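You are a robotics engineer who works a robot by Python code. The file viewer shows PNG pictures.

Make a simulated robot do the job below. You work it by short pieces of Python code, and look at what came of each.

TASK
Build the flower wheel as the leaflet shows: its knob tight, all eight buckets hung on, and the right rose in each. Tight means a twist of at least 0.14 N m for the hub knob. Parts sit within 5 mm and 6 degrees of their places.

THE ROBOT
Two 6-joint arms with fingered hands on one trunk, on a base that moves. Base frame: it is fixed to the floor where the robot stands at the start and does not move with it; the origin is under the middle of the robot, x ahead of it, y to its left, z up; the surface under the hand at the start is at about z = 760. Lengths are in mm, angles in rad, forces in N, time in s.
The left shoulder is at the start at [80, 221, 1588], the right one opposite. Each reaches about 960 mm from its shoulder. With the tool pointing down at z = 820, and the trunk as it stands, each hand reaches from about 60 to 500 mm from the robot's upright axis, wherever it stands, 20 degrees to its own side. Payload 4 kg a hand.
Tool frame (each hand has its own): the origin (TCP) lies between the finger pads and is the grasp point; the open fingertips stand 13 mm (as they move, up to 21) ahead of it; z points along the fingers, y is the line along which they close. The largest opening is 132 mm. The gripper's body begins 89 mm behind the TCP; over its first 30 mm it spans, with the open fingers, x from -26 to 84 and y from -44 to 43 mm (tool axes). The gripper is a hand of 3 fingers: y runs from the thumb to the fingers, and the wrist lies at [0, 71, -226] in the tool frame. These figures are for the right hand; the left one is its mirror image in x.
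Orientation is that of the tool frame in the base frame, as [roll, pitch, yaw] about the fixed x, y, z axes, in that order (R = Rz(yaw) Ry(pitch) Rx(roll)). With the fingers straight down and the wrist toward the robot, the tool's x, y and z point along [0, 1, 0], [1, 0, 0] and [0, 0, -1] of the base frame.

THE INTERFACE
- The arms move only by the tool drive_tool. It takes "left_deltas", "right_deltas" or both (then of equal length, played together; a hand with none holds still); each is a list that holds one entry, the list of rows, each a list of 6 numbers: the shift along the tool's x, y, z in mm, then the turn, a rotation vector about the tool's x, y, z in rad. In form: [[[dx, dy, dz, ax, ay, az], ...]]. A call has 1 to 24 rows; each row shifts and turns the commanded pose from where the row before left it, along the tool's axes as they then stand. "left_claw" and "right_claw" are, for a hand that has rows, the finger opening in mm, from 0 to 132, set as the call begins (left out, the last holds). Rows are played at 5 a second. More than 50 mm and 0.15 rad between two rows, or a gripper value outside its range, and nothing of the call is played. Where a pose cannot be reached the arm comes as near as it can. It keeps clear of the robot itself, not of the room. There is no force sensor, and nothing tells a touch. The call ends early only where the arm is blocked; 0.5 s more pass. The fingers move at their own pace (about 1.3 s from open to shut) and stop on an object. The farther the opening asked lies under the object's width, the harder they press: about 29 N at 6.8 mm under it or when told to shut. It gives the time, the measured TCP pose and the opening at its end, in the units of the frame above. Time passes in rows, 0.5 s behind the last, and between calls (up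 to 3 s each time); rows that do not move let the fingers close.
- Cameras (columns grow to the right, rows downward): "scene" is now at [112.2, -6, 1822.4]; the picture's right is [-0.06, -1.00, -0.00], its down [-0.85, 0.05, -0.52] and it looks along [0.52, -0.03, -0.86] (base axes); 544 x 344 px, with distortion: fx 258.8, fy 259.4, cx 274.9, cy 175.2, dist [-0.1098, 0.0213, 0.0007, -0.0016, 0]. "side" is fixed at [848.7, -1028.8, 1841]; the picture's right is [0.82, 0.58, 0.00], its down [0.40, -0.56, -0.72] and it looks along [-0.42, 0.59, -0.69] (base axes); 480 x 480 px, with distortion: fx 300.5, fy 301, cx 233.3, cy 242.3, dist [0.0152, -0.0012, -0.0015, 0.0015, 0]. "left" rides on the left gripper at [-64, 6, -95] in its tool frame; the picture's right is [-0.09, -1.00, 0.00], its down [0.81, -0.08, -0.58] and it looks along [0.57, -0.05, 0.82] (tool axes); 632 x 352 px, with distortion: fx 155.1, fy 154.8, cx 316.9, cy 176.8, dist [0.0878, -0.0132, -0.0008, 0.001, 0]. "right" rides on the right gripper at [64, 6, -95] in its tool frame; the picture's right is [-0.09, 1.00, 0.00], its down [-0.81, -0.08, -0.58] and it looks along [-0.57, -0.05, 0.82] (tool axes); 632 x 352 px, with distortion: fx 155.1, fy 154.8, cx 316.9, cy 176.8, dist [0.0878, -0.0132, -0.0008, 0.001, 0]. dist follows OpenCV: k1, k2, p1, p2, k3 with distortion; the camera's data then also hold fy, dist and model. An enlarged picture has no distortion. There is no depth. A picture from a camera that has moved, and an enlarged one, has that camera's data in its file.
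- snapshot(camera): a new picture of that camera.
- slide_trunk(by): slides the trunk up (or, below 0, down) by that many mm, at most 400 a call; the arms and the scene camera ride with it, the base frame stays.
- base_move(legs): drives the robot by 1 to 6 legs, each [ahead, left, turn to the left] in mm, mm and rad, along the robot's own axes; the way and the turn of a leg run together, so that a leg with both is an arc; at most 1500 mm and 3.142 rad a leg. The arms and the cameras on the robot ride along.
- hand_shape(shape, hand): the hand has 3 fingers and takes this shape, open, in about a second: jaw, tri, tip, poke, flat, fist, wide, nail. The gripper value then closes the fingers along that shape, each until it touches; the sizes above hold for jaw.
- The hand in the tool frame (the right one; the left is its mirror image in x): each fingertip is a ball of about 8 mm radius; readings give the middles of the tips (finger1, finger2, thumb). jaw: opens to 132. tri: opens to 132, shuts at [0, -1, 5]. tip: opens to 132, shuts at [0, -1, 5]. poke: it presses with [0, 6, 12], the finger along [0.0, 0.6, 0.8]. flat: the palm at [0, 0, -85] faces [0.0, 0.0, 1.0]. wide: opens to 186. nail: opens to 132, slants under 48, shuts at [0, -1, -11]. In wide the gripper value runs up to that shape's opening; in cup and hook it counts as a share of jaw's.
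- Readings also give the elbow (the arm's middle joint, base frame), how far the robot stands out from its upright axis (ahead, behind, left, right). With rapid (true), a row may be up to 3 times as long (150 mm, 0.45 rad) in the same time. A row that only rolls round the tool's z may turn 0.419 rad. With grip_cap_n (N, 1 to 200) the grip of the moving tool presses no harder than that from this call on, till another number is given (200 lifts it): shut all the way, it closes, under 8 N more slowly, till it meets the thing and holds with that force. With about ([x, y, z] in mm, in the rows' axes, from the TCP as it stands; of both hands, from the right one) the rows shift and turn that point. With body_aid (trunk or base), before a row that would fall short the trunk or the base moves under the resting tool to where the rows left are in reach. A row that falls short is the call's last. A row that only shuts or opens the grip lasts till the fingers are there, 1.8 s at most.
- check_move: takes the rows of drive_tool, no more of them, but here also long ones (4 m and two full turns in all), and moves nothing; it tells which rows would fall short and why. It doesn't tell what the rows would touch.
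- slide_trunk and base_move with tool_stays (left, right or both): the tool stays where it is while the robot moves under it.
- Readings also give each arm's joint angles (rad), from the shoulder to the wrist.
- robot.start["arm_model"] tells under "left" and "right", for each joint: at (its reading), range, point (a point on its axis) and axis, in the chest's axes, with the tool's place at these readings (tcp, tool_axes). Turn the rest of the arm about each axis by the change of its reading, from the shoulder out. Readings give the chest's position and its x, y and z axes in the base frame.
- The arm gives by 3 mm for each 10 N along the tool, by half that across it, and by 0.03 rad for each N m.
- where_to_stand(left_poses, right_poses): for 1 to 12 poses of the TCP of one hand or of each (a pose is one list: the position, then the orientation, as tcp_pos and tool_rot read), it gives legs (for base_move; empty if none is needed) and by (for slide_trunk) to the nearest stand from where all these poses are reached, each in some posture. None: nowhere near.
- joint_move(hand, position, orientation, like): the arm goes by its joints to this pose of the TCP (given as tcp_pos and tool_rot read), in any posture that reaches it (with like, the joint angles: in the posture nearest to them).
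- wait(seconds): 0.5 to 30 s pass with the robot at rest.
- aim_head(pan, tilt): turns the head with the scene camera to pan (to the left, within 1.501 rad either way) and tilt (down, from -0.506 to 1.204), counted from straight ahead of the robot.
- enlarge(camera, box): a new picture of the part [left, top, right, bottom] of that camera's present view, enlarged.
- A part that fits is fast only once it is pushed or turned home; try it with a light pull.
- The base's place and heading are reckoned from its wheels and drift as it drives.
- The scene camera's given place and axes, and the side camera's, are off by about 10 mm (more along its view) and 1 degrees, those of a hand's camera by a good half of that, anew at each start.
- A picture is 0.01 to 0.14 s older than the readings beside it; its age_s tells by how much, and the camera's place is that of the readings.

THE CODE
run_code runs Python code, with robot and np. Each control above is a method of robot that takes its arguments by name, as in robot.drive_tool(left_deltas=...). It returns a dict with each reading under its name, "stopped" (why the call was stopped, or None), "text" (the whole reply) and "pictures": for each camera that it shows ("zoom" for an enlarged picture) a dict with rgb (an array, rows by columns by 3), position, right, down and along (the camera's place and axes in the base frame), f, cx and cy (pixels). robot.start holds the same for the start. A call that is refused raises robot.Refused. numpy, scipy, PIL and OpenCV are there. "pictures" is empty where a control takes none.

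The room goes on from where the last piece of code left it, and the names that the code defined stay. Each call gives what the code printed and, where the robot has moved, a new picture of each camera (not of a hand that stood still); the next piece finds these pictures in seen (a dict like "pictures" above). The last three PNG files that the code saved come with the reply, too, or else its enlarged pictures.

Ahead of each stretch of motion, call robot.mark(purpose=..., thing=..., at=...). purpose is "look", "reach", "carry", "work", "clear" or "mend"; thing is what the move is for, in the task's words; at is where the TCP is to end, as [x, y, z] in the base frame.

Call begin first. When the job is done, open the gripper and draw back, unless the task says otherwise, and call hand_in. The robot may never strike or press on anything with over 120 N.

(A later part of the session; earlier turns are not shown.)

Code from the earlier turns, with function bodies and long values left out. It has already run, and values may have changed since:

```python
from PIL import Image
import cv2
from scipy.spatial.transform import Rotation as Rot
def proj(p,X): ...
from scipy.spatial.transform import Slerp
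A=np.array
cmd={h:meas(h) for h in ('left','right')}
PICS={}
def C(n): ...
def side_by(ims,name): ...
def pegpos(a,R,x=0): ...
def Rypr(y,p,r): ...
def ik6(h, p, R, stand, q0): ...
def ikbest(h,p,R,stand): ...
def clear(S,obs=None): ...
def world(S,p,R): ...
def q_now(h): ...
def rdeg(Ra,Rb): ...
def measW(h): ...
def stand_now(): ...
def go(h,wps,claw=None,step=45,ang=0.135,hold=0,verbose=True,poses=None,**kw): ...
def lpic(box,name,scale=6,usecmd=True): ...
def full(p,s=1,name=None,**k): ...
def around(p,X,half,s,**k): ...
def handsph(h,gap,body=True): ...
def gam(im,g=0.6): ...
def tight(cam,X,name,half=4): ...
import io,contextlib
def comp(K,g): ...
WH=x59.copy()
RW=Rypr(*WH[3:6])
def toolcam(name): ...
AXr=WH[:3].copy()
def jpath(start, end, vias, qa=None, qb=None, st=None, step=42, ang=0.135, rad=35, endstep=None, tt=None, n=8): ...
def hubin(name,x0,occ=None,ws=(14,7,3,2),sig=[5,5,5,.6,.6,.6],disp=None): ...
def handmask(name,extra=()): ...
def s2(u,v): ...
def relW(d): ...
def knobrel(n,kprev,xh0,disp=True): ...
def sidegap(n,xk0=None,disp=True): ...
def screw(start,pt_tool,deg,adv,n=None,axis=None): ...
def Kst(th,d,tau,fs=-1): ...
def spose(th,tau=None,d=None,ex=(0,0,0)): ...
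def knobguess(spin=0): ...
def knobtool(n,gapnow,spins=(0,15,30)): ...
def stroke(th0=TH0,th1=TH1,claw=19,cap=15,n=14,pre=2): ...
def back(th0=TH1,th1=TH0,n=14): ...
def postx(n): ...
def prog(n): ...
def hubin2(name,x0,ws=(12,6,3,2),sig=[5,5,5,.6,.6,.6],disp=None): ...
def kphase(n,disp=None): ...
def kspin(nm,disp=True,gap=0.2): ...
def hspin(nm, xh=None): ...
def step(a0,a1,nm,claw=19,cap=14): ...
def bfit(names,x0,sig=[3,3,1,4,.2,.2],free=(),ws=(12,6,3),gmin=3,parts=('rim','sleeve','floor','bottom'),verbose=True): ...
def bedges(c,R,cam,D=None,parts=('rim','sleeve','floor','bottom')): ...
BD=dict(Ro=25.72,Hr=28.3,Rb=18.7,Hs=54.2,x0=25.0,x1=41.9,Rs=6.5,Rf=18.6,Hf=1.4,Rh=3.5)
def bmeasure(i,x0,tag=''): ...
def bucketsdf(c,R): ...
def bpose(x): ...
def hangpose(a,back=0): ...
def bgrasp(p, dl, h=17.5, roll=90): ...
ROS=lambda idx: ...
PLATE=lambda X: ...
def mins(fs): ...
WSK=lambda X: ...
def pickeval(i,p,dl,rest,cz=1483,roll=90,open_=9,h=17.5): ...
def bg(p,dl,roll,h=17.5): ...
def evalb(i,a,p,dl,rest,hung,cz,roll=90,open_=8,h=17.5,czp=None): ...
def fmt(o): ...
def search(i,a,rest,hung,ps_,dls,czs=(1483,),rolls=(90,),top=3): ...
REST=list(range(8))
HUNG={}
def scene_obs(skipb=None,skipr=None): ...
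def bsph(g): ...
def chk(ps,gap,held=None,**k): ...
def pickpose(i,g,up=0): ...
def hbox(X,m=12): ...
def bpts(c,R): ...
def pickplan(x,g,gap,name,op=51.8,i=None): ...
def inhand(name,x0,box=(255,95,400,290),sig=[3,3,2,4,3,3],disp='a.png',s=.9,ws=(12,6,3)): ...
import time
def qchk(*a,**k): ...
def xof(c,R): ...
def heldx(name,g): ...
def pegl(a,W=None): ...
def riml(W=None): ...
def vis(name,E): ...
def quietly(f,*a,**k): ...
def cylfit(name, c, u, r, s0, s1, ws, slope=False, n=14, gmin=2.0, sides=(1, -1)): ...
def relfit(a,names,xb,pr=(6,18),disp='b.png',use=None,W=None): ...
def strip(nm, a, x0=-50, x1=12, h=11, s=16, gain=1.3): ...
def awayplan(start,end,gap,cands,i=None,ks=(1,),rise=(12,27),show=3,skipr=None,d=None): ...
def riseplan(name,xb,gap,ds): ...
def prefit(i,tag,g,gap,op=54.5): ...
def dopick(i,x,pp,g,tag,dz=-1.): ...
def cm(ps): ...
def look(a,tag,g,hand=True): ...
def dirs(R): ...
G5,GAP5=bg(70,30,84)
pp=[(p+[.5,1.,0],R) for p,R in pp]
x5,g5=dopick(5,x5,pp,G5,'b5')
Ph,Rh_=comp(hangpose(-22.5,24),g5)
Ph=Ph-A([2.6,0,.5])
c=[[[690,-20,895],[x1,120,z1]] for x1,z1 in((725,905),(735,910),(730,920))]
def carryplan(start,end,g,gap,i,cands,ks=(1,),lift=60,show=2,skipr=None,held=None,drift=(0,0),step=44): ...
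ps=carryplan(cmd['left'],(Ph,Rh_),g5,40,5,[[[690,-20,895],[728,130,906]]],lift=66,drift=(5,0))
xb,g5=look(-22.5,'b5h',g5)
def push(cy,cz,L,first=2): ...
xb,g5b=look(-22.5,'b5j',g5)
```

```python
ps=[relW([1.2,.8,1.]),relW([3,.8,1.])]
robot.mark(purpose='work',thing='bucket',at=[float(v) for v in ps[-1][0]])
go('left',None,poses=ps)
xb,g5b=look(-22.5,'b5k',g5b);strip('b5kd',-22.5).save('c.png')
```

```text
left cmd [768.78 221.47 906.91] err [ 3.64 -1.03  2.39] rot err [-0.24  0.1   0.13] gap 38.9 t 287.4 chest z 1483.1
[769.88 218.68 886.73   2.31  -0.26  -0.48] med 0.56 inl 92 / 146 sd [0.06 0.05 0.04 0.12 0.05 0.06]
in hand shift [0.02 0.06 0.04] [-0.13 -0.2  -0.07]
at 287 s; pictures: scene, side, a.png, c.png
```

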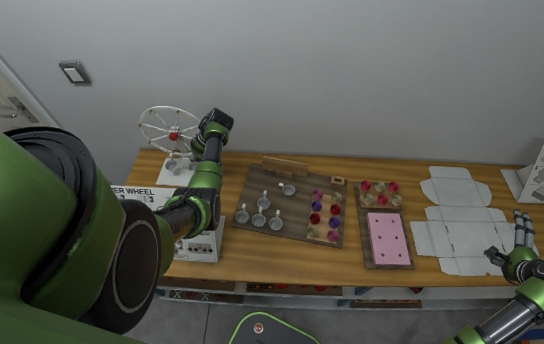

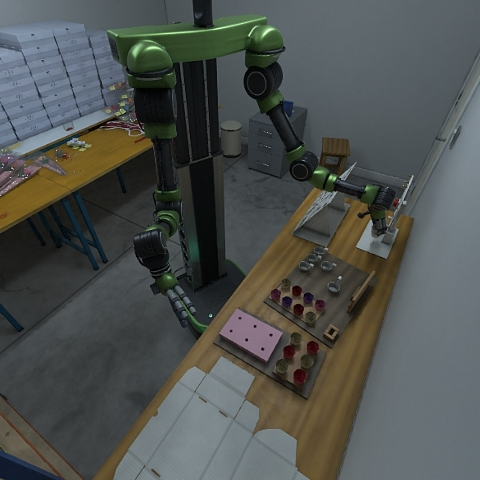

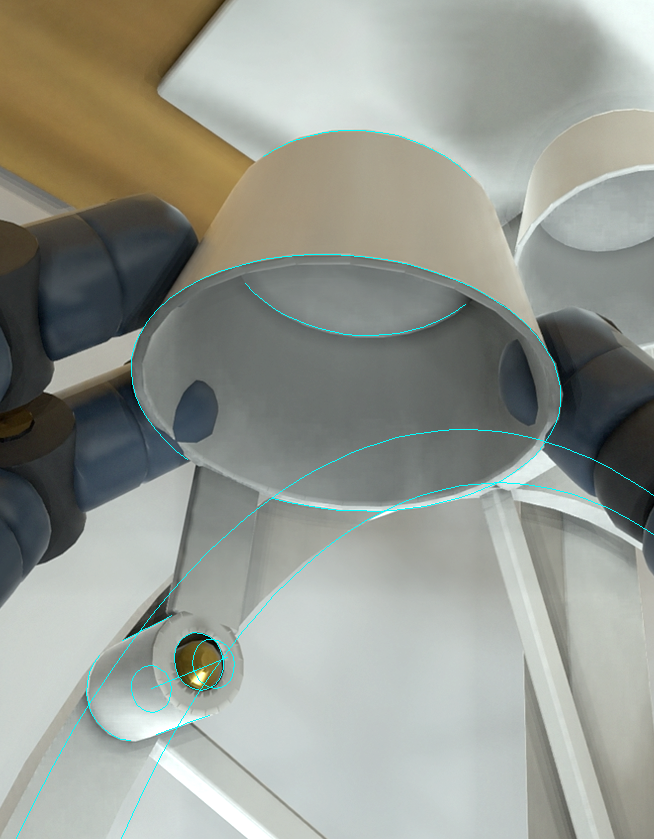

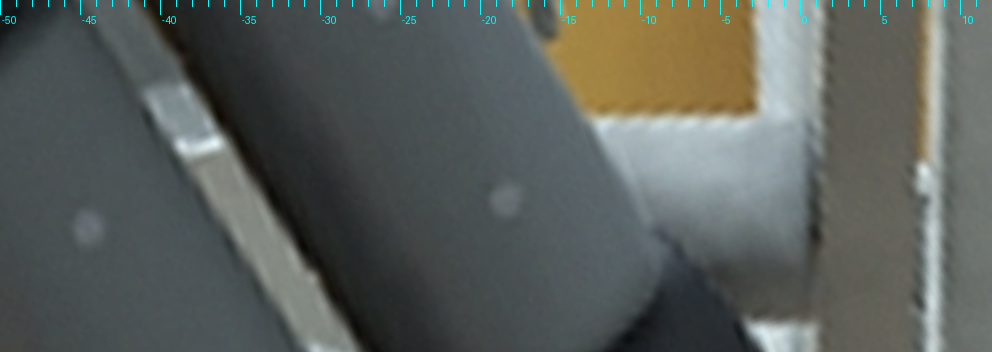

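```python
def release(a,tag,g):
    robot.mark(purpose='clear',thing='bucket',at=[float(v) for v in cmd['left'][0]])
    go('left',None,poses=[cmd['left']],claw=54)
    R=cmd['left'][1]@g[1].T;c=measW('left')[0]-R@g[0];X=AXr+RW@pegpos(a,130,-20)
    lpic(hbox(np.vstack([bpts(c,R),[AXr+RW@pegpos(a,130,0)]]),14),tag);handmask(tag);tight('side',X,tag+'d')
    x0=heldx(tag,g);c,R=bpose(x0);S=c+R@[33,0,54.2]+[-1,0,-.6];R=Rypr(x0[3],-4.5,0);x0=xof(S-R@[33,0,54.2],R)
    xb,L=bfit([tag],x0,sig=[2,2,2,2,2,2],ws=(14,7,3,2));print('nominal',hangpose(a)[0])
    gam(full(PICS[tag],.8,gain=1.5,lines=[e for _,e in L]),.8).save('a.png');strip(tag+'d',a).save('c.png')
    riseplan(tag,xb,54,dirs(cmd['left'][1]));HUNG[a]=bpose(xb);return xb
xb=release(-22.5,'b5l',g5b)
r=search(4,-157.5,REST,list(HUNG),(58,64,70,76),(-36,-24,-12,0,12,24,36),rolls=(90,),top=6)
```

```text
left cmd [768.78 221.47 906.91] err [ 3.94 -1.03  2.69] rot err [-0.23  0.26  0.05] gap 52.9 t 288.5 chest z 1483.1
[771.77 220.29 882.36   1.89  -5.81  -1.32] med 0.4 inl 118 / 146 sd [0.04 0.04 0.03 0.08 0.05 0.05]
nominal [766.73 220.88 886.91]
[-0.17 -0.1   0.98] [(1, 17, 51), (-1, 17, 55), (1, 16, 57), (4, 15, 57), (7, 13, 57), (10, 13, 57), (10, 12, 57), (12, 11, 57)] min own -0.7
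[-0.32 -0.2   0.93] [(1, 17, 51), (-1, 17, 55), (0, 17, 57), (4, 17, 57), (7, 17, 57), (11, 16, 57), (12, 16, 57), (15, 18, 57)] min own -0.6
[-0.44 -0.27  0.86] [(1, 17, 51), (0, 18, 56), (0, 19, 57), (3, 19, 57), (7, 19, 57), (10, 18, 57), (14, 18, 57), (18, 21, 57)] min own -0.5
[-0.57 -0.35  0.74] [(1, 17, 51), (0, 19, 56), (0, 20, 57), (3, 21, 57), (6, 21, 57), (9, 21, 57), (13, 22, 57), (20, 26, 57)] min own -0.4
B4->-157.5 s 2.37 (70, -24, 90, 1483) oth 12 ros 135 strap 18 lf 74 lfb 64 lf0 108 wh 23 hung 43 ext0 608 ext 692 q0 [ 0.   0.   1.3 -0.7 -1.  -1.4] q [ 1.   0.6  0.8 -0.2 -0.7 -2.4]
B4->-157.5 s 2.28 (64, -12, 90, 1483) oth 11 ros 126 strap 23 lf 62 lfb 50 lf0 115 wh 27 hung 40 ext0 611 ext 681 q0 [-0.  -0.   1.3 -0.8 -1.1 -1.1] q [ 1.   0.6  0.9 -0.3 -0.7 -2.1]
B4->-157.5 s 2.19 (70, -12, 90, 1483) oth 11 ros 130 strap 23 lf 71 lfb 64 lf0 119 wh 24 hung 40 ext0 616 ext 689 q0 [-0.   0.   1.3 -0.8 -1.2 -1.2] q [ 1.   0.6  0.8 -0.4 -0.7 -2.1]
B4->-157.5 s 1.94 (76, -12, 90, 1483) oth 11 ros 129 strap 24 lf 84 lfb 69 lf0 123 wh 12 hung 39 ext0 625 ext 698 q0 [-0.   0.1  1.3 -0.8 -1.3 -1.2] q [ 0.9  0.7  0.7 -0.5 -0.8 -2. ]
B4->-157.5 s 1.78 (76, -24, 90, 1483) oth 12 ros 136 strap 19 lf 83 lfb 71 lf0 112 wh 11 hung 42 ext0 616 ext 698 q0 [ 0.   0.1  1.3 -0.7 -1.1 -1.4] q [ 1.   0.7  0.7 -0.3 -0.7 -2.4]
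B4->-157.5 s 1.78 (76, 0, 90, 1483) oth 9 ros 125 strap 21 lf 89 lfb 70 lf0 137 wh 12 hung 38 ext0 636 ext 703 q0 [-0.   0.2  1.2 -0.7 -1.4 -1.1] q [ 0.9  0.7  0.7 -0.6 -0.9 -1.7]
at 289 s; pictures: scene, left, side, a.png, c.png
```

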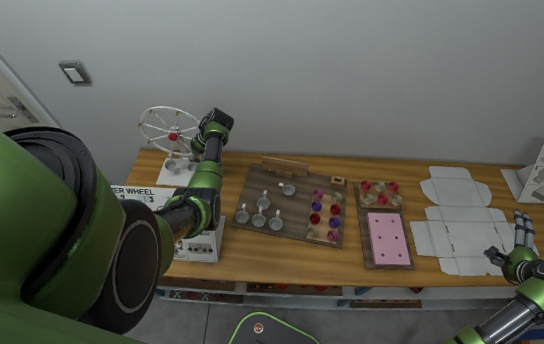

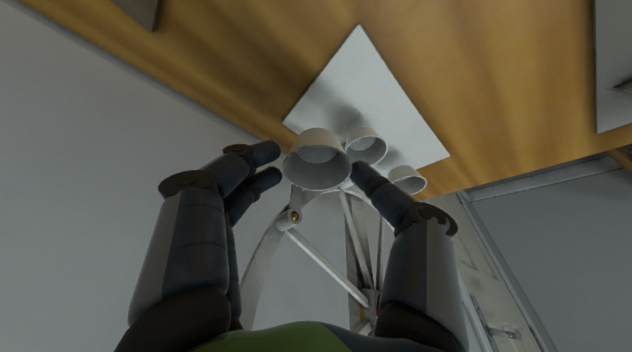

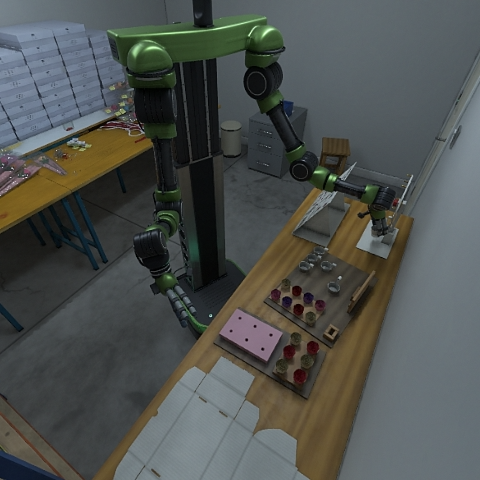

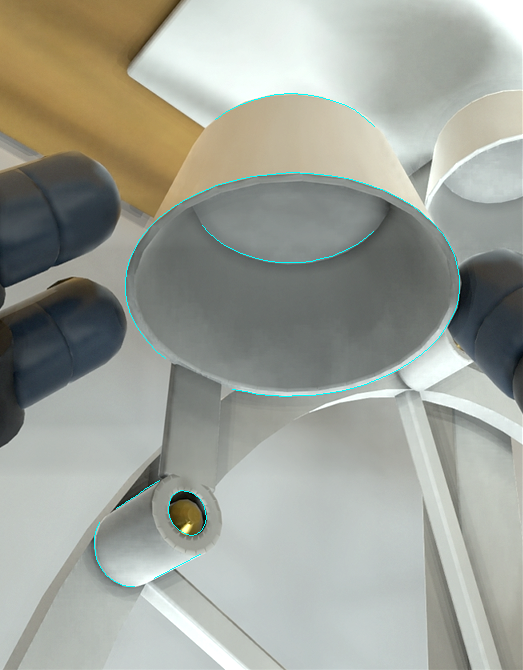

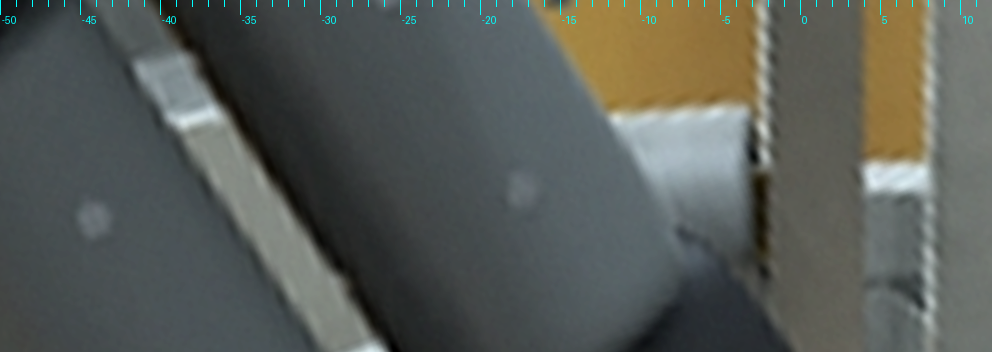

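```python
def bestrise(name,xb,gap):
    Pt,Rt=toolcam(name);H=handsph('left',gap);own=bucketsdf(*bpose(xb));hg=mins([bucketsdf(*v) for k,v in HUNG.items() if np.linalg.norm(v[0]-xb[:3])>20]+[lambda X:X[:,0]*0+99]);res=[]
    for j,d in enumerate(dirs(cmd['left'][1])):
        for o in np.arange(-3,3.1,.5):
            cl=[clear(world(H,Pt+u*d+min(1,u/4)*o*Rt[:,1],Rt),{'o':own,'w':WSK,'h':hg}) for u in range(4,34,3)];m={k:min(c[k] for c in cl) for k in 'owh'}
            res.append((min(m['o'],m['w']/2.5,m['h']/2.5)+.01*min(m['w'],15)-.03*abs(o),j,o,m,d))
    s,j,o,m,d=max(res,key=lambda t:t[0]);print('rise dir',j,'side',o,{k:round(v,1) for k,v in m.items()});return d,o*Rt[:,1]
def awayplan(start,end,gap,cands,i=None,ks=(1,),rise=(5,16,32),show=1,skipr=None,d=None,side=0):
    P,R=start;res=[];qe=ikbest('left',*end,stand_now())[0]
    w=[(P+d*u+side,R) for u in rise];qa=ik6('left',*w[-1],stand_now(),q_now('left'))[0]
    for v in cands:
        for k in ks:
            ps=w+jpath(w[-1],end,[w[-1][0]+RW@A(v[0],float)]+[A(u,float) for u in v[1:]],qa=qa,qb=qe,step=45,ang=.143,tt=lambda t:np.clip((t-.03)/.94,0,1)**k)
            ww,m,mh=qchk(ps[len(rise):-2],gap)
            s=min([vv[0]/(1.5 if kk=='leaflet' else 1) for kk,vv in m.items()])-100*(ww>.5)-.2*len(ps)
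            res.append((s,v,k,ps))
    res.sort(key=lambda t:-t[0])
    for s,v,k,ps in res[:show]: print('%.0f'%s,A(v).round().tolist(),k,end=' ');chk(ps,gap,skipb=i,skipr=skipr)
    assert res[0][0]>4
    return res[0][3]
G4,GAP4=bg(68,-18,90);print(fmt(evalb(4,-157.5,68,-18,REST,list(HUNG),1483,90,open_=11)));Pp,Rp=pickpose(4,G4,32);Pp=Pp+[-1,-.5,0]
dd,sd=bestrise('b5l',xb,53)
c=[[o,[x1,80,z1],[660,0,880]] for o in([-18,-25,5],[-28,-20,0]) for x1,z1 in((700,905),(720,905))]
ps=awayplan(cmd['left'],(Pp,Rp),54,c,i=4,ks=(1,1.4),d=dd,side=sd)
robot.mark(purpose='reach',thing='bucket',at=[float(v) for v in Pp])
go('left',None,poses=ps)
x4,pp=prefit(4,'b4p',G4,GAP4)
def strips(As,tag,name='b.png',h=9):
    ims=[]
    for a in As: tight('side',AXr+RW@pegpos(a,130,-20),tag+str(a));ims.append(A(strip(tag+str(a),a,x0=-32,x1=10,h=h,s=12)))
    while len(ims)%2: ims.append(ims[0]*0)
    Image.fromarray(np.vstack([np.hstack(ims[i:i+2]) for i in range(0,len(ims),2)])).save(name)
strips(list(HUNG),'s3')
```

```text
oth 14 ros 132 strap 22 lf 69 lfb 60 lf0 112 wh 28 hung 40 ext0 610 ext 688 q0 [ 0.   0.   1.3 -0.8 -1.1 -1.2] q [ 1.   0.6  0.8 -0.2 -0.7 -2.2]
rise dir 2 side -2.5 {'o': 1.5, 'w': 16.1, 'h': 54.4}
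25 [[-28, -20, 0], [700, 80, 905], [660, 0, 880]] 1.4 n 12 e 0.0 ext 658 dq 0.15 q5 -1.77 | wheel 16@2 board 35@11 buckets 16@11 hung 1@0 | held:  | q [ 0.  -0.   1.5 -0.7 -1.1 -1.3]
left cmd [642.03 -21.78 820.08] err [ 4.14 -1.53  0.12] rot err [-0.03  0.26  0.06] gap 53.0 t 292.0 chest z 1484.0
[649.34 -22.82 768.86  -5.86  -0.09   0.05] med 0.22 inl 114 / 146 sd [0.06 0.04 0.04 0.08 0.06 0.07]
shift [-0.5  0.6  1.4  0.2 -0.1  0. ]
own/oth/ros [(24, 4.7, 16.7, 137.4), (18, 2.2, 16.2, 137.1), (12, 2.4, 15.8, 136.7), (6, 2.8, 15.3, 136.4), (0, 4.5, 14.9, 133.5)]
at 292 s; pictures: scene, left, side, a.png, b.png
```

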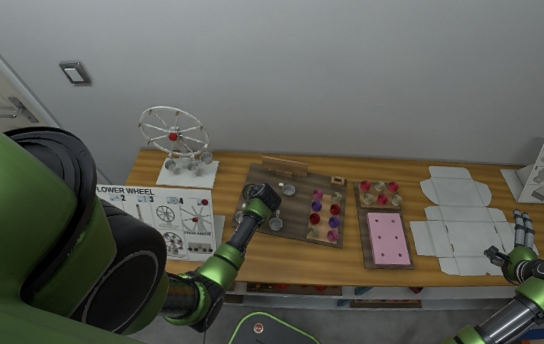

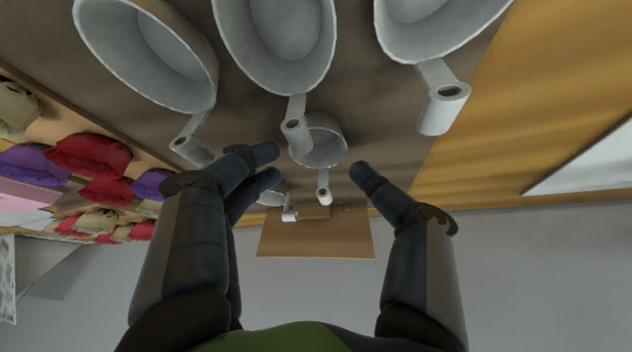

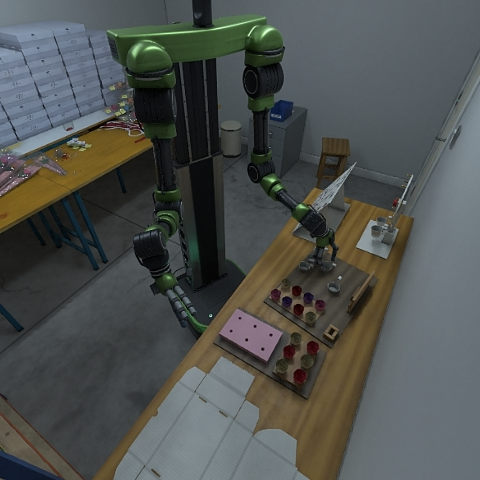

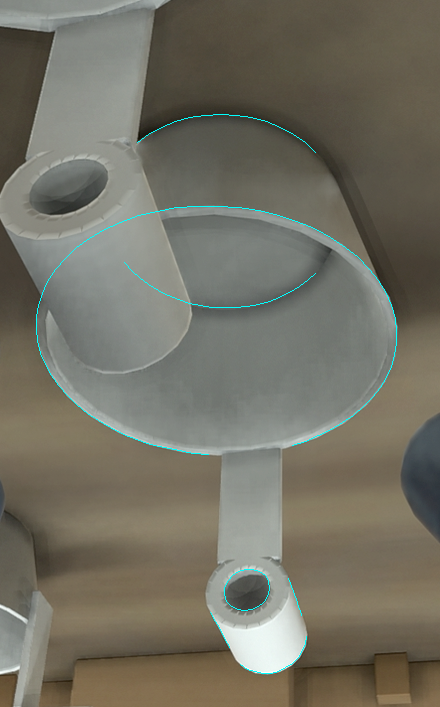

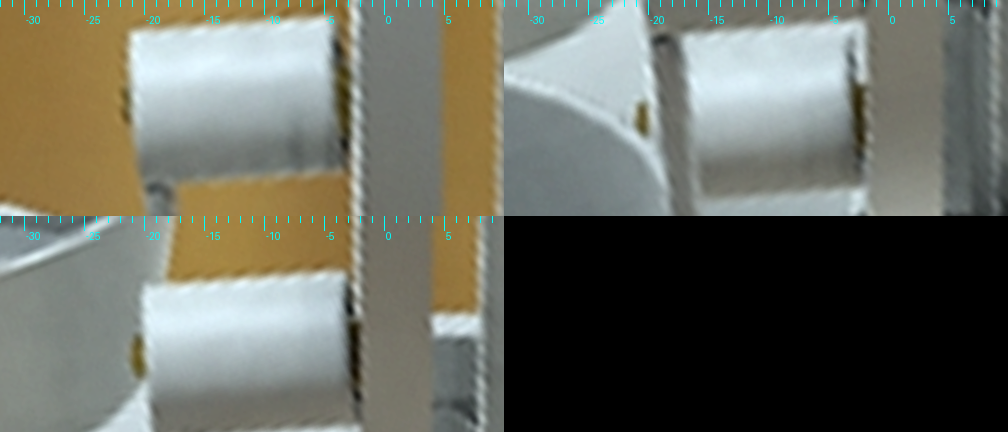

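```python
x4,g4=dopick(4,x4,pp,G4,'b4')
Ph,Rh_=comp(hangpose(-157.5,25),g4);Ph=Ph-A([2.4,0,1.2]);print(Ph)
c=[[[680,60,900],[x1,200,z1],[x2,400,z2]] for x1,z1 in((705,925),(715,945)) for x2,z2 in((705,925),(712,940),(700,935))]
ps=carryplan(cmd['left'],(Ph,Rh_),g4,40,4,c,ks=(.8,1,1.3),lift=66,drift=(5,0))
```

```text
left cmd [646.8  -21.1  788.92] err [ 5.07 -2.33  0.58] rot err [-0.15  0.25 -0.14] gap 53.0 t 293.1 chest z 1484.0
[649.67 -22.1  769.15  -5.83  -0.28  -0.03] med 0.41 inl 83 / 146 sd [0.07 0.04 0.04 0.08 0.05 0.07]
tool-ideal [ 0.6 -0.9 -0.9] [-0.12  0.59 -0.1 ]
left cmd [646.8  -21.1  788.92] err [ 4.96 -2.43  0.58] rot err [-0.15  0.25 -0.14] gap 39.8 t 294.6 chest z 1484.0
[648.04 -22.69 770.69  -4.37   0.49   0.56] med 0.62 inl 65 / 146 sd [0.08 0.06 0.05 0.15 0.05 0.11]
grasp-ideal [ 1.8 -0.1 -2.4] [-0.71 -0.2  -1.56] [[-11.6, 28.1, 5.5], [11.9, 28.9, 4.8], [1.2, -27.4, 3.2]]
[735.46 460.78 904.34]
20 [[680, 60, 900], [715, 200, 945], [712, 400, 940]] 0.8 n 16 e 0.0 ext 674 dq 0.18 q5 -1.22 | leaflet 37@5 board 12@0 buckets 12@0 hung 24@7 | held: wheel 6@15 board 11@0 buckets 8@1 hung 22@8 | q [ 1.   0.5  0.9 -0.2 -0.7 -2.3]
20 [[680, 60, 900], [715, 200, 945], [712, 400, 940]] 1 n 16 e 0.0 ext 674 dq 0.17 q5 -1.21 | leaflet 37@5 board 12@0 buckets 12@0 hung 23@7 | held: wheel 6@15 board 11@0 buckets 8@1 hung 22@8 | q [ 1.   0.5  0.9 -0.2 -0.7 -2.3]
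at 295 s; pictures: scene, left, side, b.png, a.png
```

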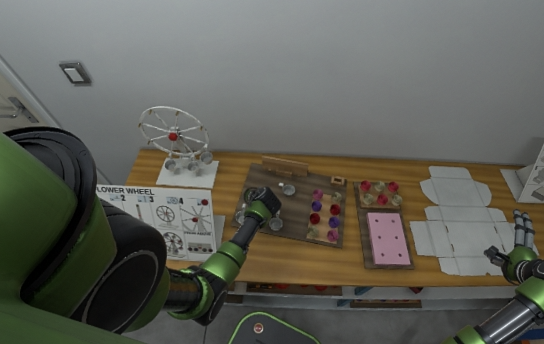

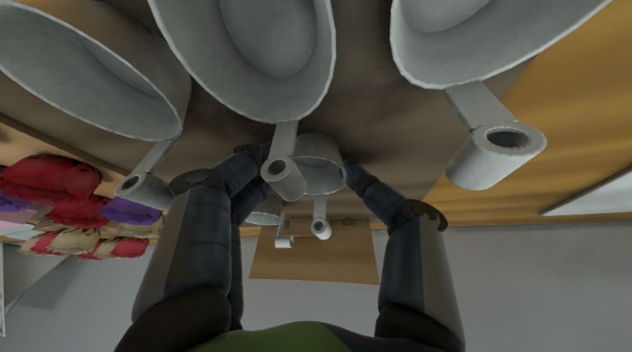

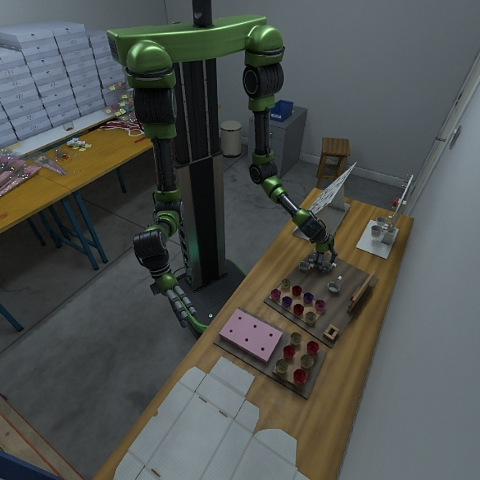

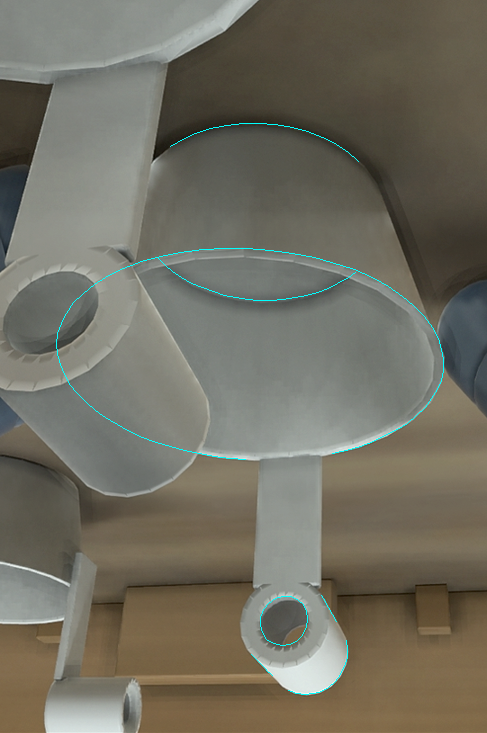

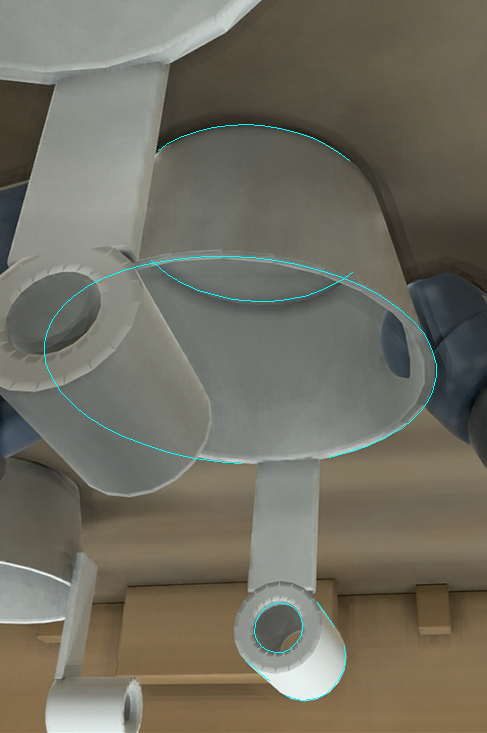

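```python
g4=(G4[0]+[.8,-.3,-1.2],G4[1])
Ph,Rh_=comp(hangpose(-157.5,25),g4);Ph=Ph-A([2.4,0,1.2]);print(Ph)
ps=carryplan(cmd['left'],(Ph,Rh_),g4,40,4,[[[680,60,900],[712,190,945],[712,410,938]]],ks=(.8,),lift=66,drift=(5,0))
robot.mark(purpose='carry',thing='bucket',at=[float(v) for v in Ph])
go('left',None,poses=ps);REST.remove(4)
xb,g4=look(-157.5,'b4h',g4);d=relfit(-157.5,['b4h','b4hd','b4hs'],xb);strip('b4hd',-157.5).save('c.png')
```

```text
[734.42 460.55 905.52]
20 [[680, 60, 900], [712, 190, 945], [712, 410, 938]] 0.8 n 16 e 0.0 ext 671 dq 0.17 q5 -1.22 | leaflet 36@5 board 12@0 buckets 12@0 hung 26@7 | held: wheel 6@15 board 10@0 buckets 9@1 hung 22@8 | q [ 1.   0.5  1.  -0.2 -0.7 -2.3]
left cmd [734.42 460.55 905.52] err [ 2.93 -2.22 -1.82] rot err [ 0.06  0.1  -0.27] gap 39.4 t 299.1 chest z 1483.3
[734.81 458.45 884.93   4.24  -0.86   1.2 ] med 0.33 inl 75 / 146 sd [0.06 0.04 0.04 0.11 0.05 0.07]
in hand shift [ 0.4   0.2  -0.74] [-1.19  0.91 -2.8 ]
b4h n [ 0.77 -0.64] peg -0.75 (dr 0.13 19/28) sleeve 0.55 (dr 0.63 23/28) -> rel along n 1.20
b4hd n [0.51 0.86] peg -0.56 (dr 0.53 18/28) sleeve -0.84 (dr 0.09 10/28) -> rel along n -1.85
b4hs n [0.81 0.59] peg 1.13 (dr -0.13 28/28) sleeve -0.19 (dr -0.25 18/28) -> rel along n -2.89
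model [-28.83  -1.1   -1.17] corr [ 0.36 -1.38] res [ 0.3 -1.1 -0.7 -2.   2.3] => sleeve-peg [-28.83  -0.73  -2.55] tilt [ 1.29 -0.78  2.59]
at 299 s; pictures: scene, left, side, a.png, b.png, c.png
```

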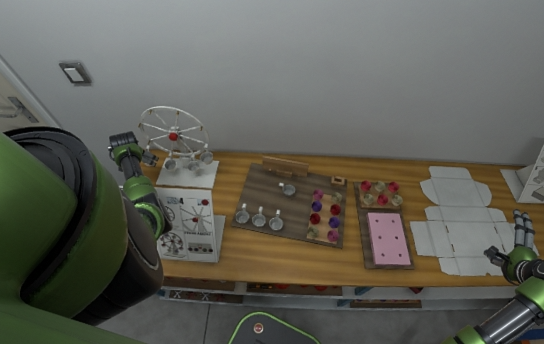

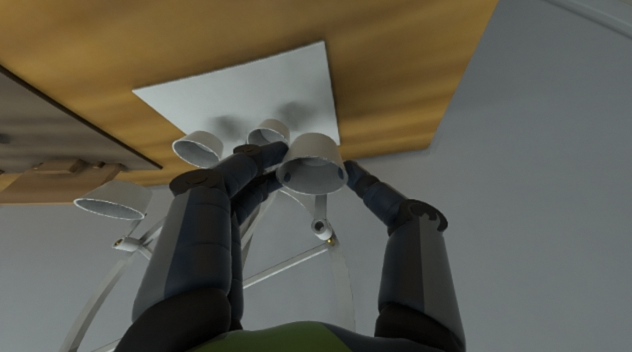

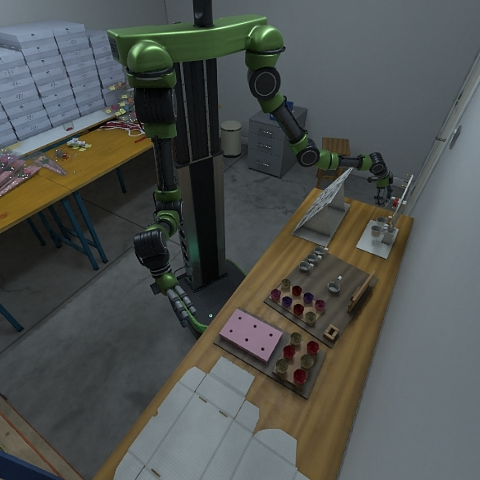

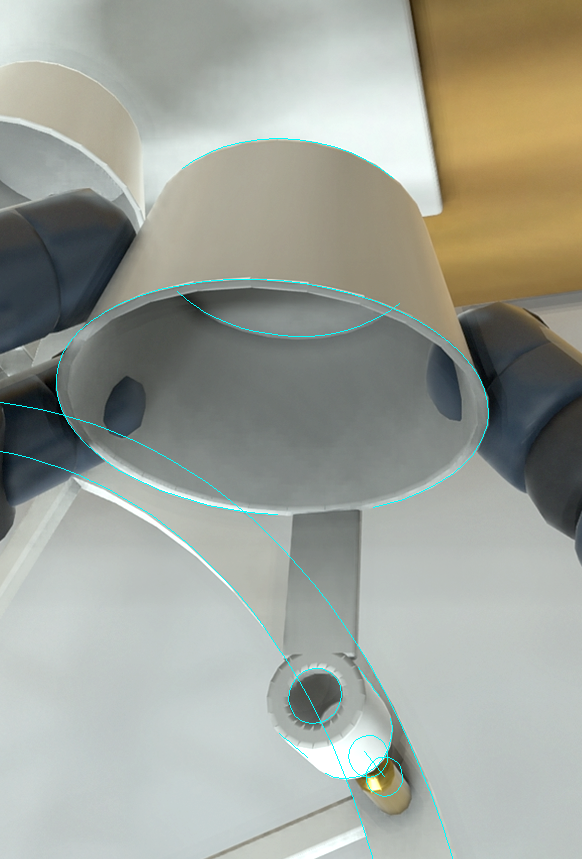

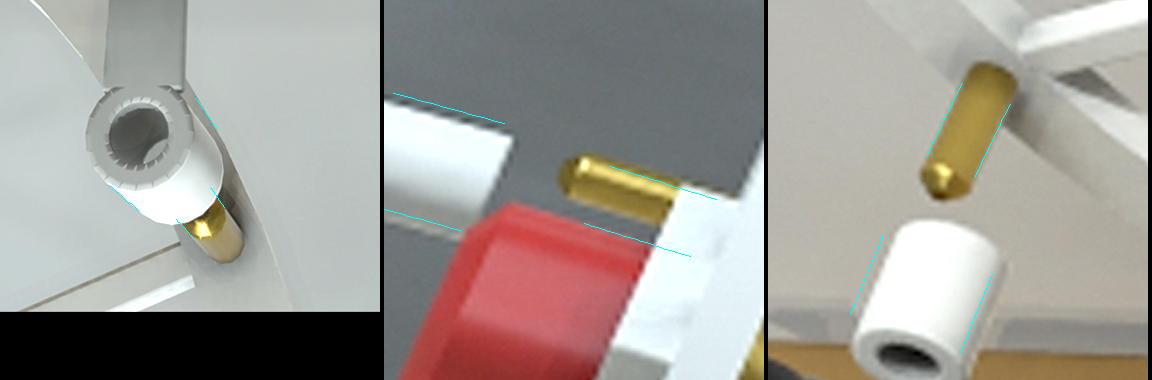

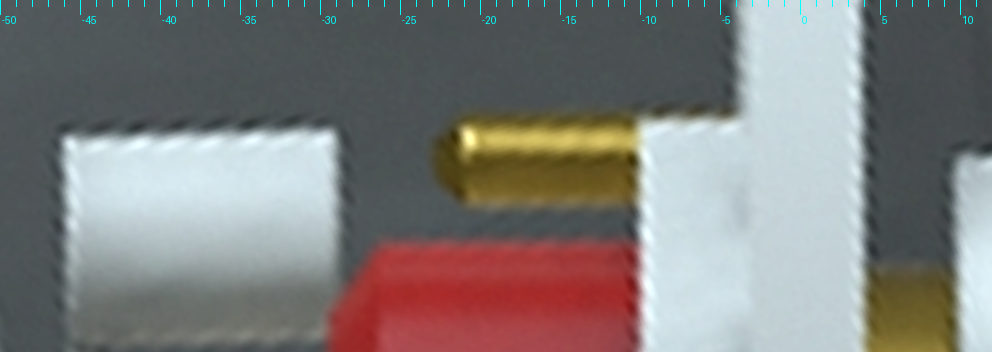

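```python
def cylfit(name,c,u,r,s0,s1,ws=None,brass=False,rng=5.5):
    cam=C(name);o=cam['position'];v=o-c;v=v-(v@u)*u;d=np.linalg.norm(v);v/=d;nn=np.cross(u,v);k=r/d;re=r/np.sqrt(1-k*k)
    ys=np.arange(-rng-r-2,rng+r+2,.05);ss=np.linspace(s0,s1,24);X=c+ss[None,:,None]*u+ys[:,None,None]*nn
    uv=proj(cam,X.reshape(-1,3)).reshape(len(ys),len(ss),2).astype(np.float32)
    im=cv2.remap(A(PICS[name]['rgb'],np.float32),uv[...,0],uv[...,1],cv2.INTER_CUBIC);px=cam['f']/np.linalg.norm(o-c)
    from scipy.ndimage import gaussian_filter1d as gf
    g=np.median(gf(im,max(.8/px,.1)/.05,axis=0,order=1),axis=1);g=np.linalg.norm(g,axis=1)/.05
    yel=np.median((im[...,0]-im[...,2])/(im.sum(2)+30),axis=1);best=None
    for y in np.arange(-rng,rng,.05):
        for dr in np.arange(-.3,.31,.1):
            a,b=np.interp([y-re-dr,y+re+dr],ys,g);s=np.sqrt(a*b)*(1-.3*abs(dr))
            ins=yel[np.abs(ys-y)<re-.3]
            s*=np.clip(np.percentile(ins,15)/.12,.05,1) if brass else np.clip(1.3-np.percentile(np.abs(ins),85)/.15,.05,1)
            if best is None or s>best[0]: best=(s,y,dr)
    s,y,dr=best
    return A([y,0,dr]),nn,d,'%.0f'%s,[A([c+t*u+nn*(y+sg*(re+dr)) for t in(s0,s1)]) for sg in(1,-1)]
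def relfit(a,names,xb,pr=(6,18),disp='b.png',use=None,W=None,prs={}):
    W=WH if W is None else W;Rw=Rypr(*W[3:6]);c,R=bpose(xb);S=c+R@[BD['x1'],0,BD['Hs']];Pg=A(W[:3])+Rw@pegpos(a,130,0);d0=Rw.T@(S-Pg)
    M=[[1/1.5,0],[0,1/1.5]];b=[0,0];ims=[]
    for j,nm in enumerate(names):
        px=C(nm)['f']/np.linalg.norm(C(nm)['position']-S)
        xp,n1,d1,i1,L1=cylfit(nm,Pg,-Rw[:,0],3.,*prs.get(j,pr),brass=True);xs,n2,d2,i2,L2=cylfit(nm,S,-R[:,0],6.5,1.,11,rng=1 if j==0 else 4)
        if j==0: xs=xs*0
        n=(Rw.T@n1)[1:];e=xs[0]-xp[0];sg=.3 if PICS[nm]['cam']=='left' else .3
        print(nm,'n',n.round(2),'peg %.2f (dr %.2f s%s) sleeve %.2f (dr %.2f s%s) -> rel along n %.2f'%(xp[0],xp[2],i1,xs[0],xs[2],i2,e+n@d0[1:]))
        if use is None or use[j]: M.append(n/sg);b.append(e/sg)
        with contextlib.redirect_stdout(io.StringIO()): ims.append(gam(around(nm,(S+Pg)/2-Rw[:,0]*6,int(26*px),190/int(26*px),gain=1.3,lines=L1+L2),.85))
    dd=np.linalg.lstsq(A(M),A(b),rcond=None)[0];print('model',d0.round(2),'corr',dd.round(2),'res',(A(M)@dd-b).round(1),'=> sleeve-peg',(d0+[0,*dd]).round(2),'tilt',rdeg(R,Rw))
    if disp: side_by(ims,disp)
    return d0+[0,*dd]
d=relfit(-157.5,['b4h','b4hd','b4hs'],xb,prs={0:(0,12),1:(11,20)})
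```

```text
b4h n [ 0.77 -0.64] peg -0.70 (dr 0.10 s121) sleeve 0.00 (dr 0.00 s251) -> rel along n 0.61
b4hd n [0.51 0.86] peg 0.50 (dr -0.30 s56) sleeve -2.10 (dr 0.00 s103) -> rel along n -4.17
b4hs n [0.81 0.59] peg 1.15 (dr -0.10 s79) sleeve -1.45 (dr -0.20 s51) -> rel along n -4.18
model [-28.83  -1.1   -1.17] corr [-1.21 -2.42] res [-0.8 -1.6 -0.3 -0.3  0.7] => sleeve-peg [-28.83  -2.31  -3.59] tilt [ 1.29 -0.78  2.59]
at 299 s; pictures: b.png
```

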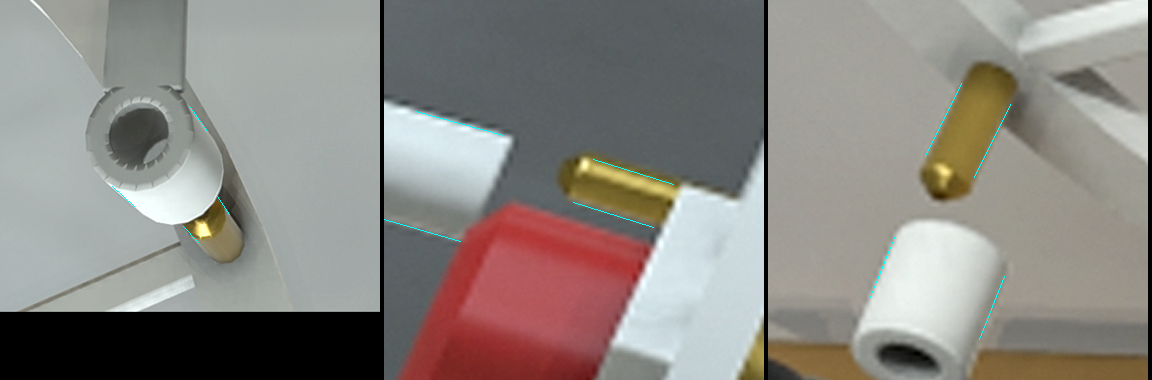

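```python
def push(cy,cz,L,first=2,rot=None,xb=None):
    P,R=cmd['left']
    if rot is not None:
        c,Rb=bpose(xb);S=c+Rb@[BD['x1'],0,BD['Hs']]-(measW('left')[0]-P);Q=Rot.from_rotvec(RW@np.radians(rot)).as_matrix();P,R=S+Q@(P-S),Q@R
    ps=[(P+RW@A([t,cy,cz]),R) for t in (first,first+4,first+10,(first+10+L)/2,L)]
    chk(ps,40)
    robot.mark(purpose='work',thing='bucket',at=[float(v) for v in ps[-1][0]])
    go('left',None,poses=ps)
push(1.8,3.2,27.5,first=1.5,rot=[-1,0,-2.3],xb=xb)
xb,g4b=look(-157.5,'b4j',g4);strip('b4jd',-157.5).save('c.png');gam(around('b4js',AXr+RW@pegpos(-157.5,130,-12),120,2.5),.9).save('b.png')
```

```text
n 5 e 0.0 ext 690 dq 0.08 q5 -0.73 | wheel 26@4 | held:  | q [ 1.   0.6  0.8 -0.2 -0.7 -2.3]
left cmd [761.81 464.07 908.73] err [ 3.96 -1.39 -0.23] rot err [-0.09  0.19  0.14] gap 38.9 t 300.7 chest z 1483.3
[762.54 462.99 890.24   2.12  -0.76   0.81] med 0.49 inl 59 / 146 sd [0.07 0.05 0.04 0.16 0.06 0.09]
in hand shift [ 0.36 -0.23 -0.49] [-0.75  0.03  0.15]
(np.float64(155.0), np.float64(34.0), np.float64(395.0), np.float64(274.0))
at 301 s; pictures: scene, left, side, a.png, c.png, b.png
```

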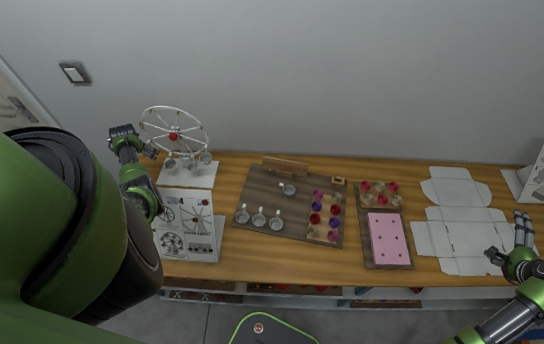

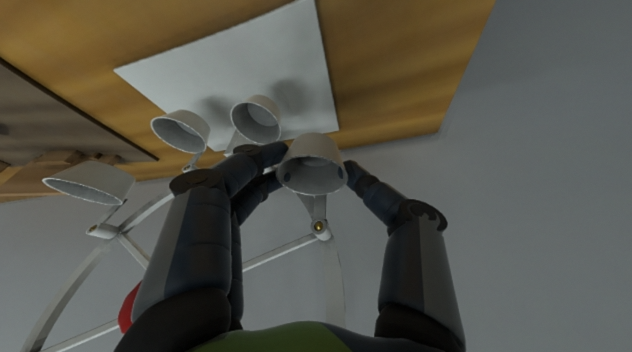

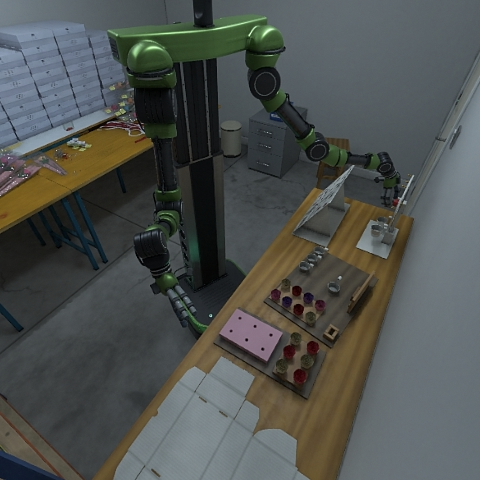

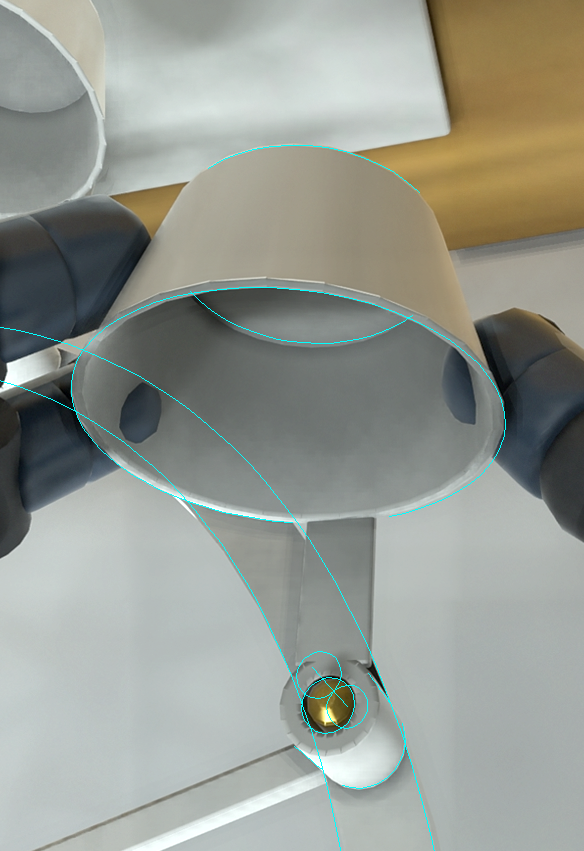

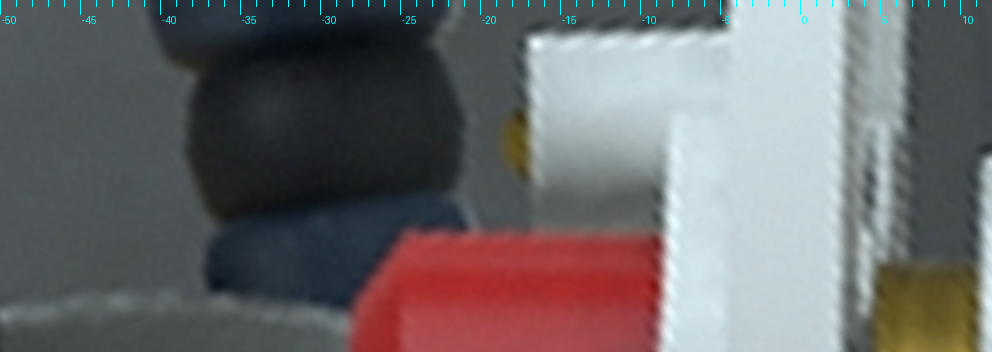

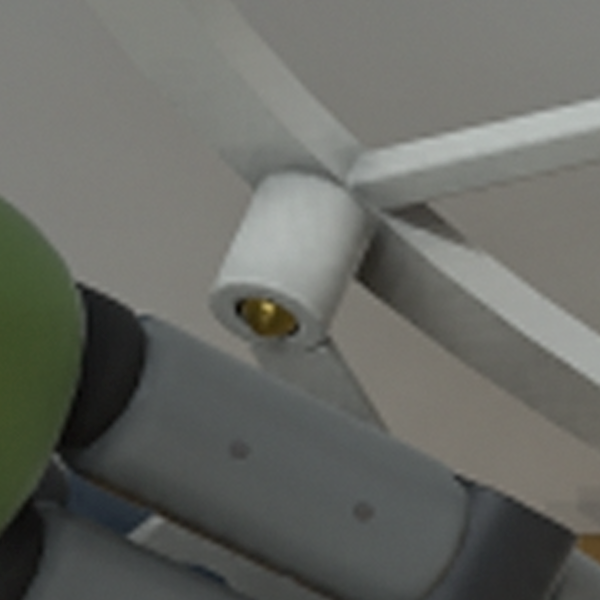

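```python
xb=release(-157.5,'b4l',g4b);xb4=xb
t0=time.time()
r=search(2,22.5,REST,list(HUNG),(58,64,70),(-12,0,12,24,32),rolls=(90,),top=3)
r=search(2,157.5,REST,list(HUNG),(52,58,64,70),(-36,-24,-12,0),rolls=(90,),top=3)
r=search(1,157.5,[0,1,7],list(HUNG)+[22.5],(52,58,64,70),(-40,-32,-24,24,32,40),rolls=(90,),top=4)
r=search(0,157.5,[0,1,7],list(HUNG)+[22.5],(52,58,64,70),(-40,-32,-24,24,32,40),rolls=(90,),top=4)
print(time.time()-t0)
```

```text
left cmd [761.81 464.07 908.73] err [ 5.16 -1.19  0.27] rot err [ 0.   -0.02  0.09] gap 53.3 t 301.8 chest z 1483.3
[762.69 463.55 888.63   0.18  -2.11   0.45] med 0.46 inl 45 / 146 sd [0.13 0.06 0.07 0.11 0.11 0.07]
nominal [759.77 460.98 886.72]
[-0.18  0.07  0.98] [(4, 23, 42), (2, 23, 46), (1, 23, 50), (0, 23, 54), (1, 24, 57), (4, 26, 57), (8, 27, 57), (17, 29, 57)] min own 0.3
[-0.35  0.13  0.93] [(4, 23, 42), (3, 24, 46), (2, 25, 50), (1, 26, 55), (2, 28, 57), (5, 30, 57), (8, 32, 57), (17, 34, 57)] min own 0.9
[-0.48  0.18  0.86] [(4, 23, 42), (3, 24, 46), (2, 26, 51), (2, 28, 55), (2, 31, 57), (5, 33, 57), (8, 34, 57), (16, 36, 57)] min own 1.6
[-0.62  0.24  0.74] [(4, 23, 42), (3, 25, 46), (1, 28, 51), (1, 31, 56), (3, 34, 57), (5, 36, 57), (8, 36, 57), (16, 39, 57)] min own 0.7
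B2->22.5 s 0.91 (70, 32, 90, 1483) oth 6 ros 53 strap 6 lf 90 lfb 90 lf0 157 wh 5 hung 53 ext0 637 ext 609 q0 [-0.3  0.1  1.2 -0.6 -1.8 -0.4] q [ 0.4  0.5  1.3 -0.8 -1.8 -1.2]
B2->22.5 s 0.85 (64, 32, 90, 1483) oth 6 ros 50 strap 6 lf 87 lfb 89 lf0 158 wh 5 hung 52 ext0 638 ext 596 q0 [-0.3  0.1  1.2 -0.6 -1.8 -0.3] q [ 0.4  0.4  1.4 -0.8 -1.8 -1.1]
B2->22.5 s 0.79 (58, 32, 90, 1483) oth 7 ros 48 strap 6 lf 85 lfb 80 lf0 159 wh 5 hung 50 ext0 642 ext 586 q0 [-0.4  0.1  1.2 -0.7 -1.8 -0.2] q [ 0.4  0.4  1.5 -0.9 -1.7 -1. ]
B2->157.5 s 0.22 (70, -36, 90, 1483) oth 1 ros 74 strap 13 lf 119 lfb 109 lf0 121 wh 14 hung 53 ext0 573 ext 653 q0 [-0.2 -0.2  1.5 -0.7 -1.  -1.4] q [ 1.   0.6  1.1  0.1 -1.  -2.8]
B2->157.5 s 0.14 (58, -36, 90, 1483) oth 1 ros 76 strap 12 lf 111 lfb 91 lf0 112 wh 12 hung 53 ext0 570 ext 653 q0 [-0.1 -0.2  1.5 -0.8 -0.8 -1.2] q [ 1.1  0.6  1.1  0.3 -0.9 -2.8]
B2->157.5 s 0.08 (64, -36, 90, 1483) oth 0 ros 75 strap 12 lf 116 lfb 99 lf0 116 wh 13 hung 53 ext0 570 ext 652 q0 [-0.2 -0.2  1.5 -0.8 -0.9 -1.3] q [ 1.1  0.6  1.1  0.2 -0.9 -2.8]
B1->157.5 s 0.87 (58, 32, 90, 1483) oth 4 ros 98 strap 6 lf 95 lfb 88 lf0 99 wh 6 hung 50 ext0 620 ext 640 q0 [-0.2  0.   1.3 -0.8 -1.7 -0.3] q [ 0.8  0.6  1.2 -0.8 -1.3 -1.2]
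B1->157.5 s 0.84 (64, 32, 90, 1483) oth 4 ros 102 strap 6 lf 105 lfb 97 lf0 98 wh 5 hung 52 ext0 617 ext 653 q0 [-0.2  0.   1.3 -0.7 -1.7 -0.4] q [ 0.8  0.6  1.1 -0.8 -1.4 -1.3]
B1->157.5 s 0.80 (52, 32, 90, 1483) oth 4 ros 91 strap 6 lf 86 lfb 81 lf0 100 wh 7 hung 49 ext0 626 ext 630 q0 [-0.3  0.   1.2 -0.8 -1.7 -0.2] q [ 0.8  0.5  1.2 -0.8 -1.3 -1.2]
B1->157.5 s 0.71 (70, 32, 90, 1483) oth 4 ros 107 strap 6 lf 119 lfb 107 lf0 98 wh 4 hung 53 ext0 617 ext 668 q0 [-0.1  0.1  1.3 -0.6 -1.8 -0.5] q [ 0.8  0.7  1.  -0.7 -1.4 -1.3]
B0->157.5 s -0.03 (70, -40, 90, 1483) oth -0 ros 209 strap 11 lf 121 lfb 113 lf0 9 wh 12 hung 53 ext0 559 ext 657 q0 [ 0.3 -0.2  1.6 -0.5 -0.7 -2. ] q [ 1.   0.7  1.1  0.2 -1.  -2.9]
B0->157.5 s -0.21 (64, -40, 90, 1483) oth -0 ros 210 strap 10 lf 118 lfb 103 lf0 -3 wh 11 hung 53 ext0 560 ext 657 q0 [ 0.4 -0.3  1.6 -0.4 -0.6 -2. ] q [ 1.1  0.6  1.1  0.3 -0.9 -2.9]
B0->157.5 s -0.69 (64, -32, 90, 1483) oth -3 ros 207 strap 14 lf 114 lfb 96 lf0 6 wh 16 hung 54 ext0 559 ext 647 q0 [ 0.3 -0.3  1.6 -0.6 -0.7 -1.7] q [ 1.1  0.6  1.1  0.1 -0.9 -2.7]
B0->157.5 s -0.71 (70, -32, 90, 1483) oth -4 ros 204 strap 15 lf 117 lfb 106 lf0 13 wh 17 hung 54 ext0 559 ext 650 q0 [ 0.3 -0.2  1.6 -0.6 -0.8 -1.7] q [ 1.   0.6  1.1  0.  -1.  -2.7]
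3.6515674591064453
at 302 s; pictures: scene, left, side, a.png, c.png
```

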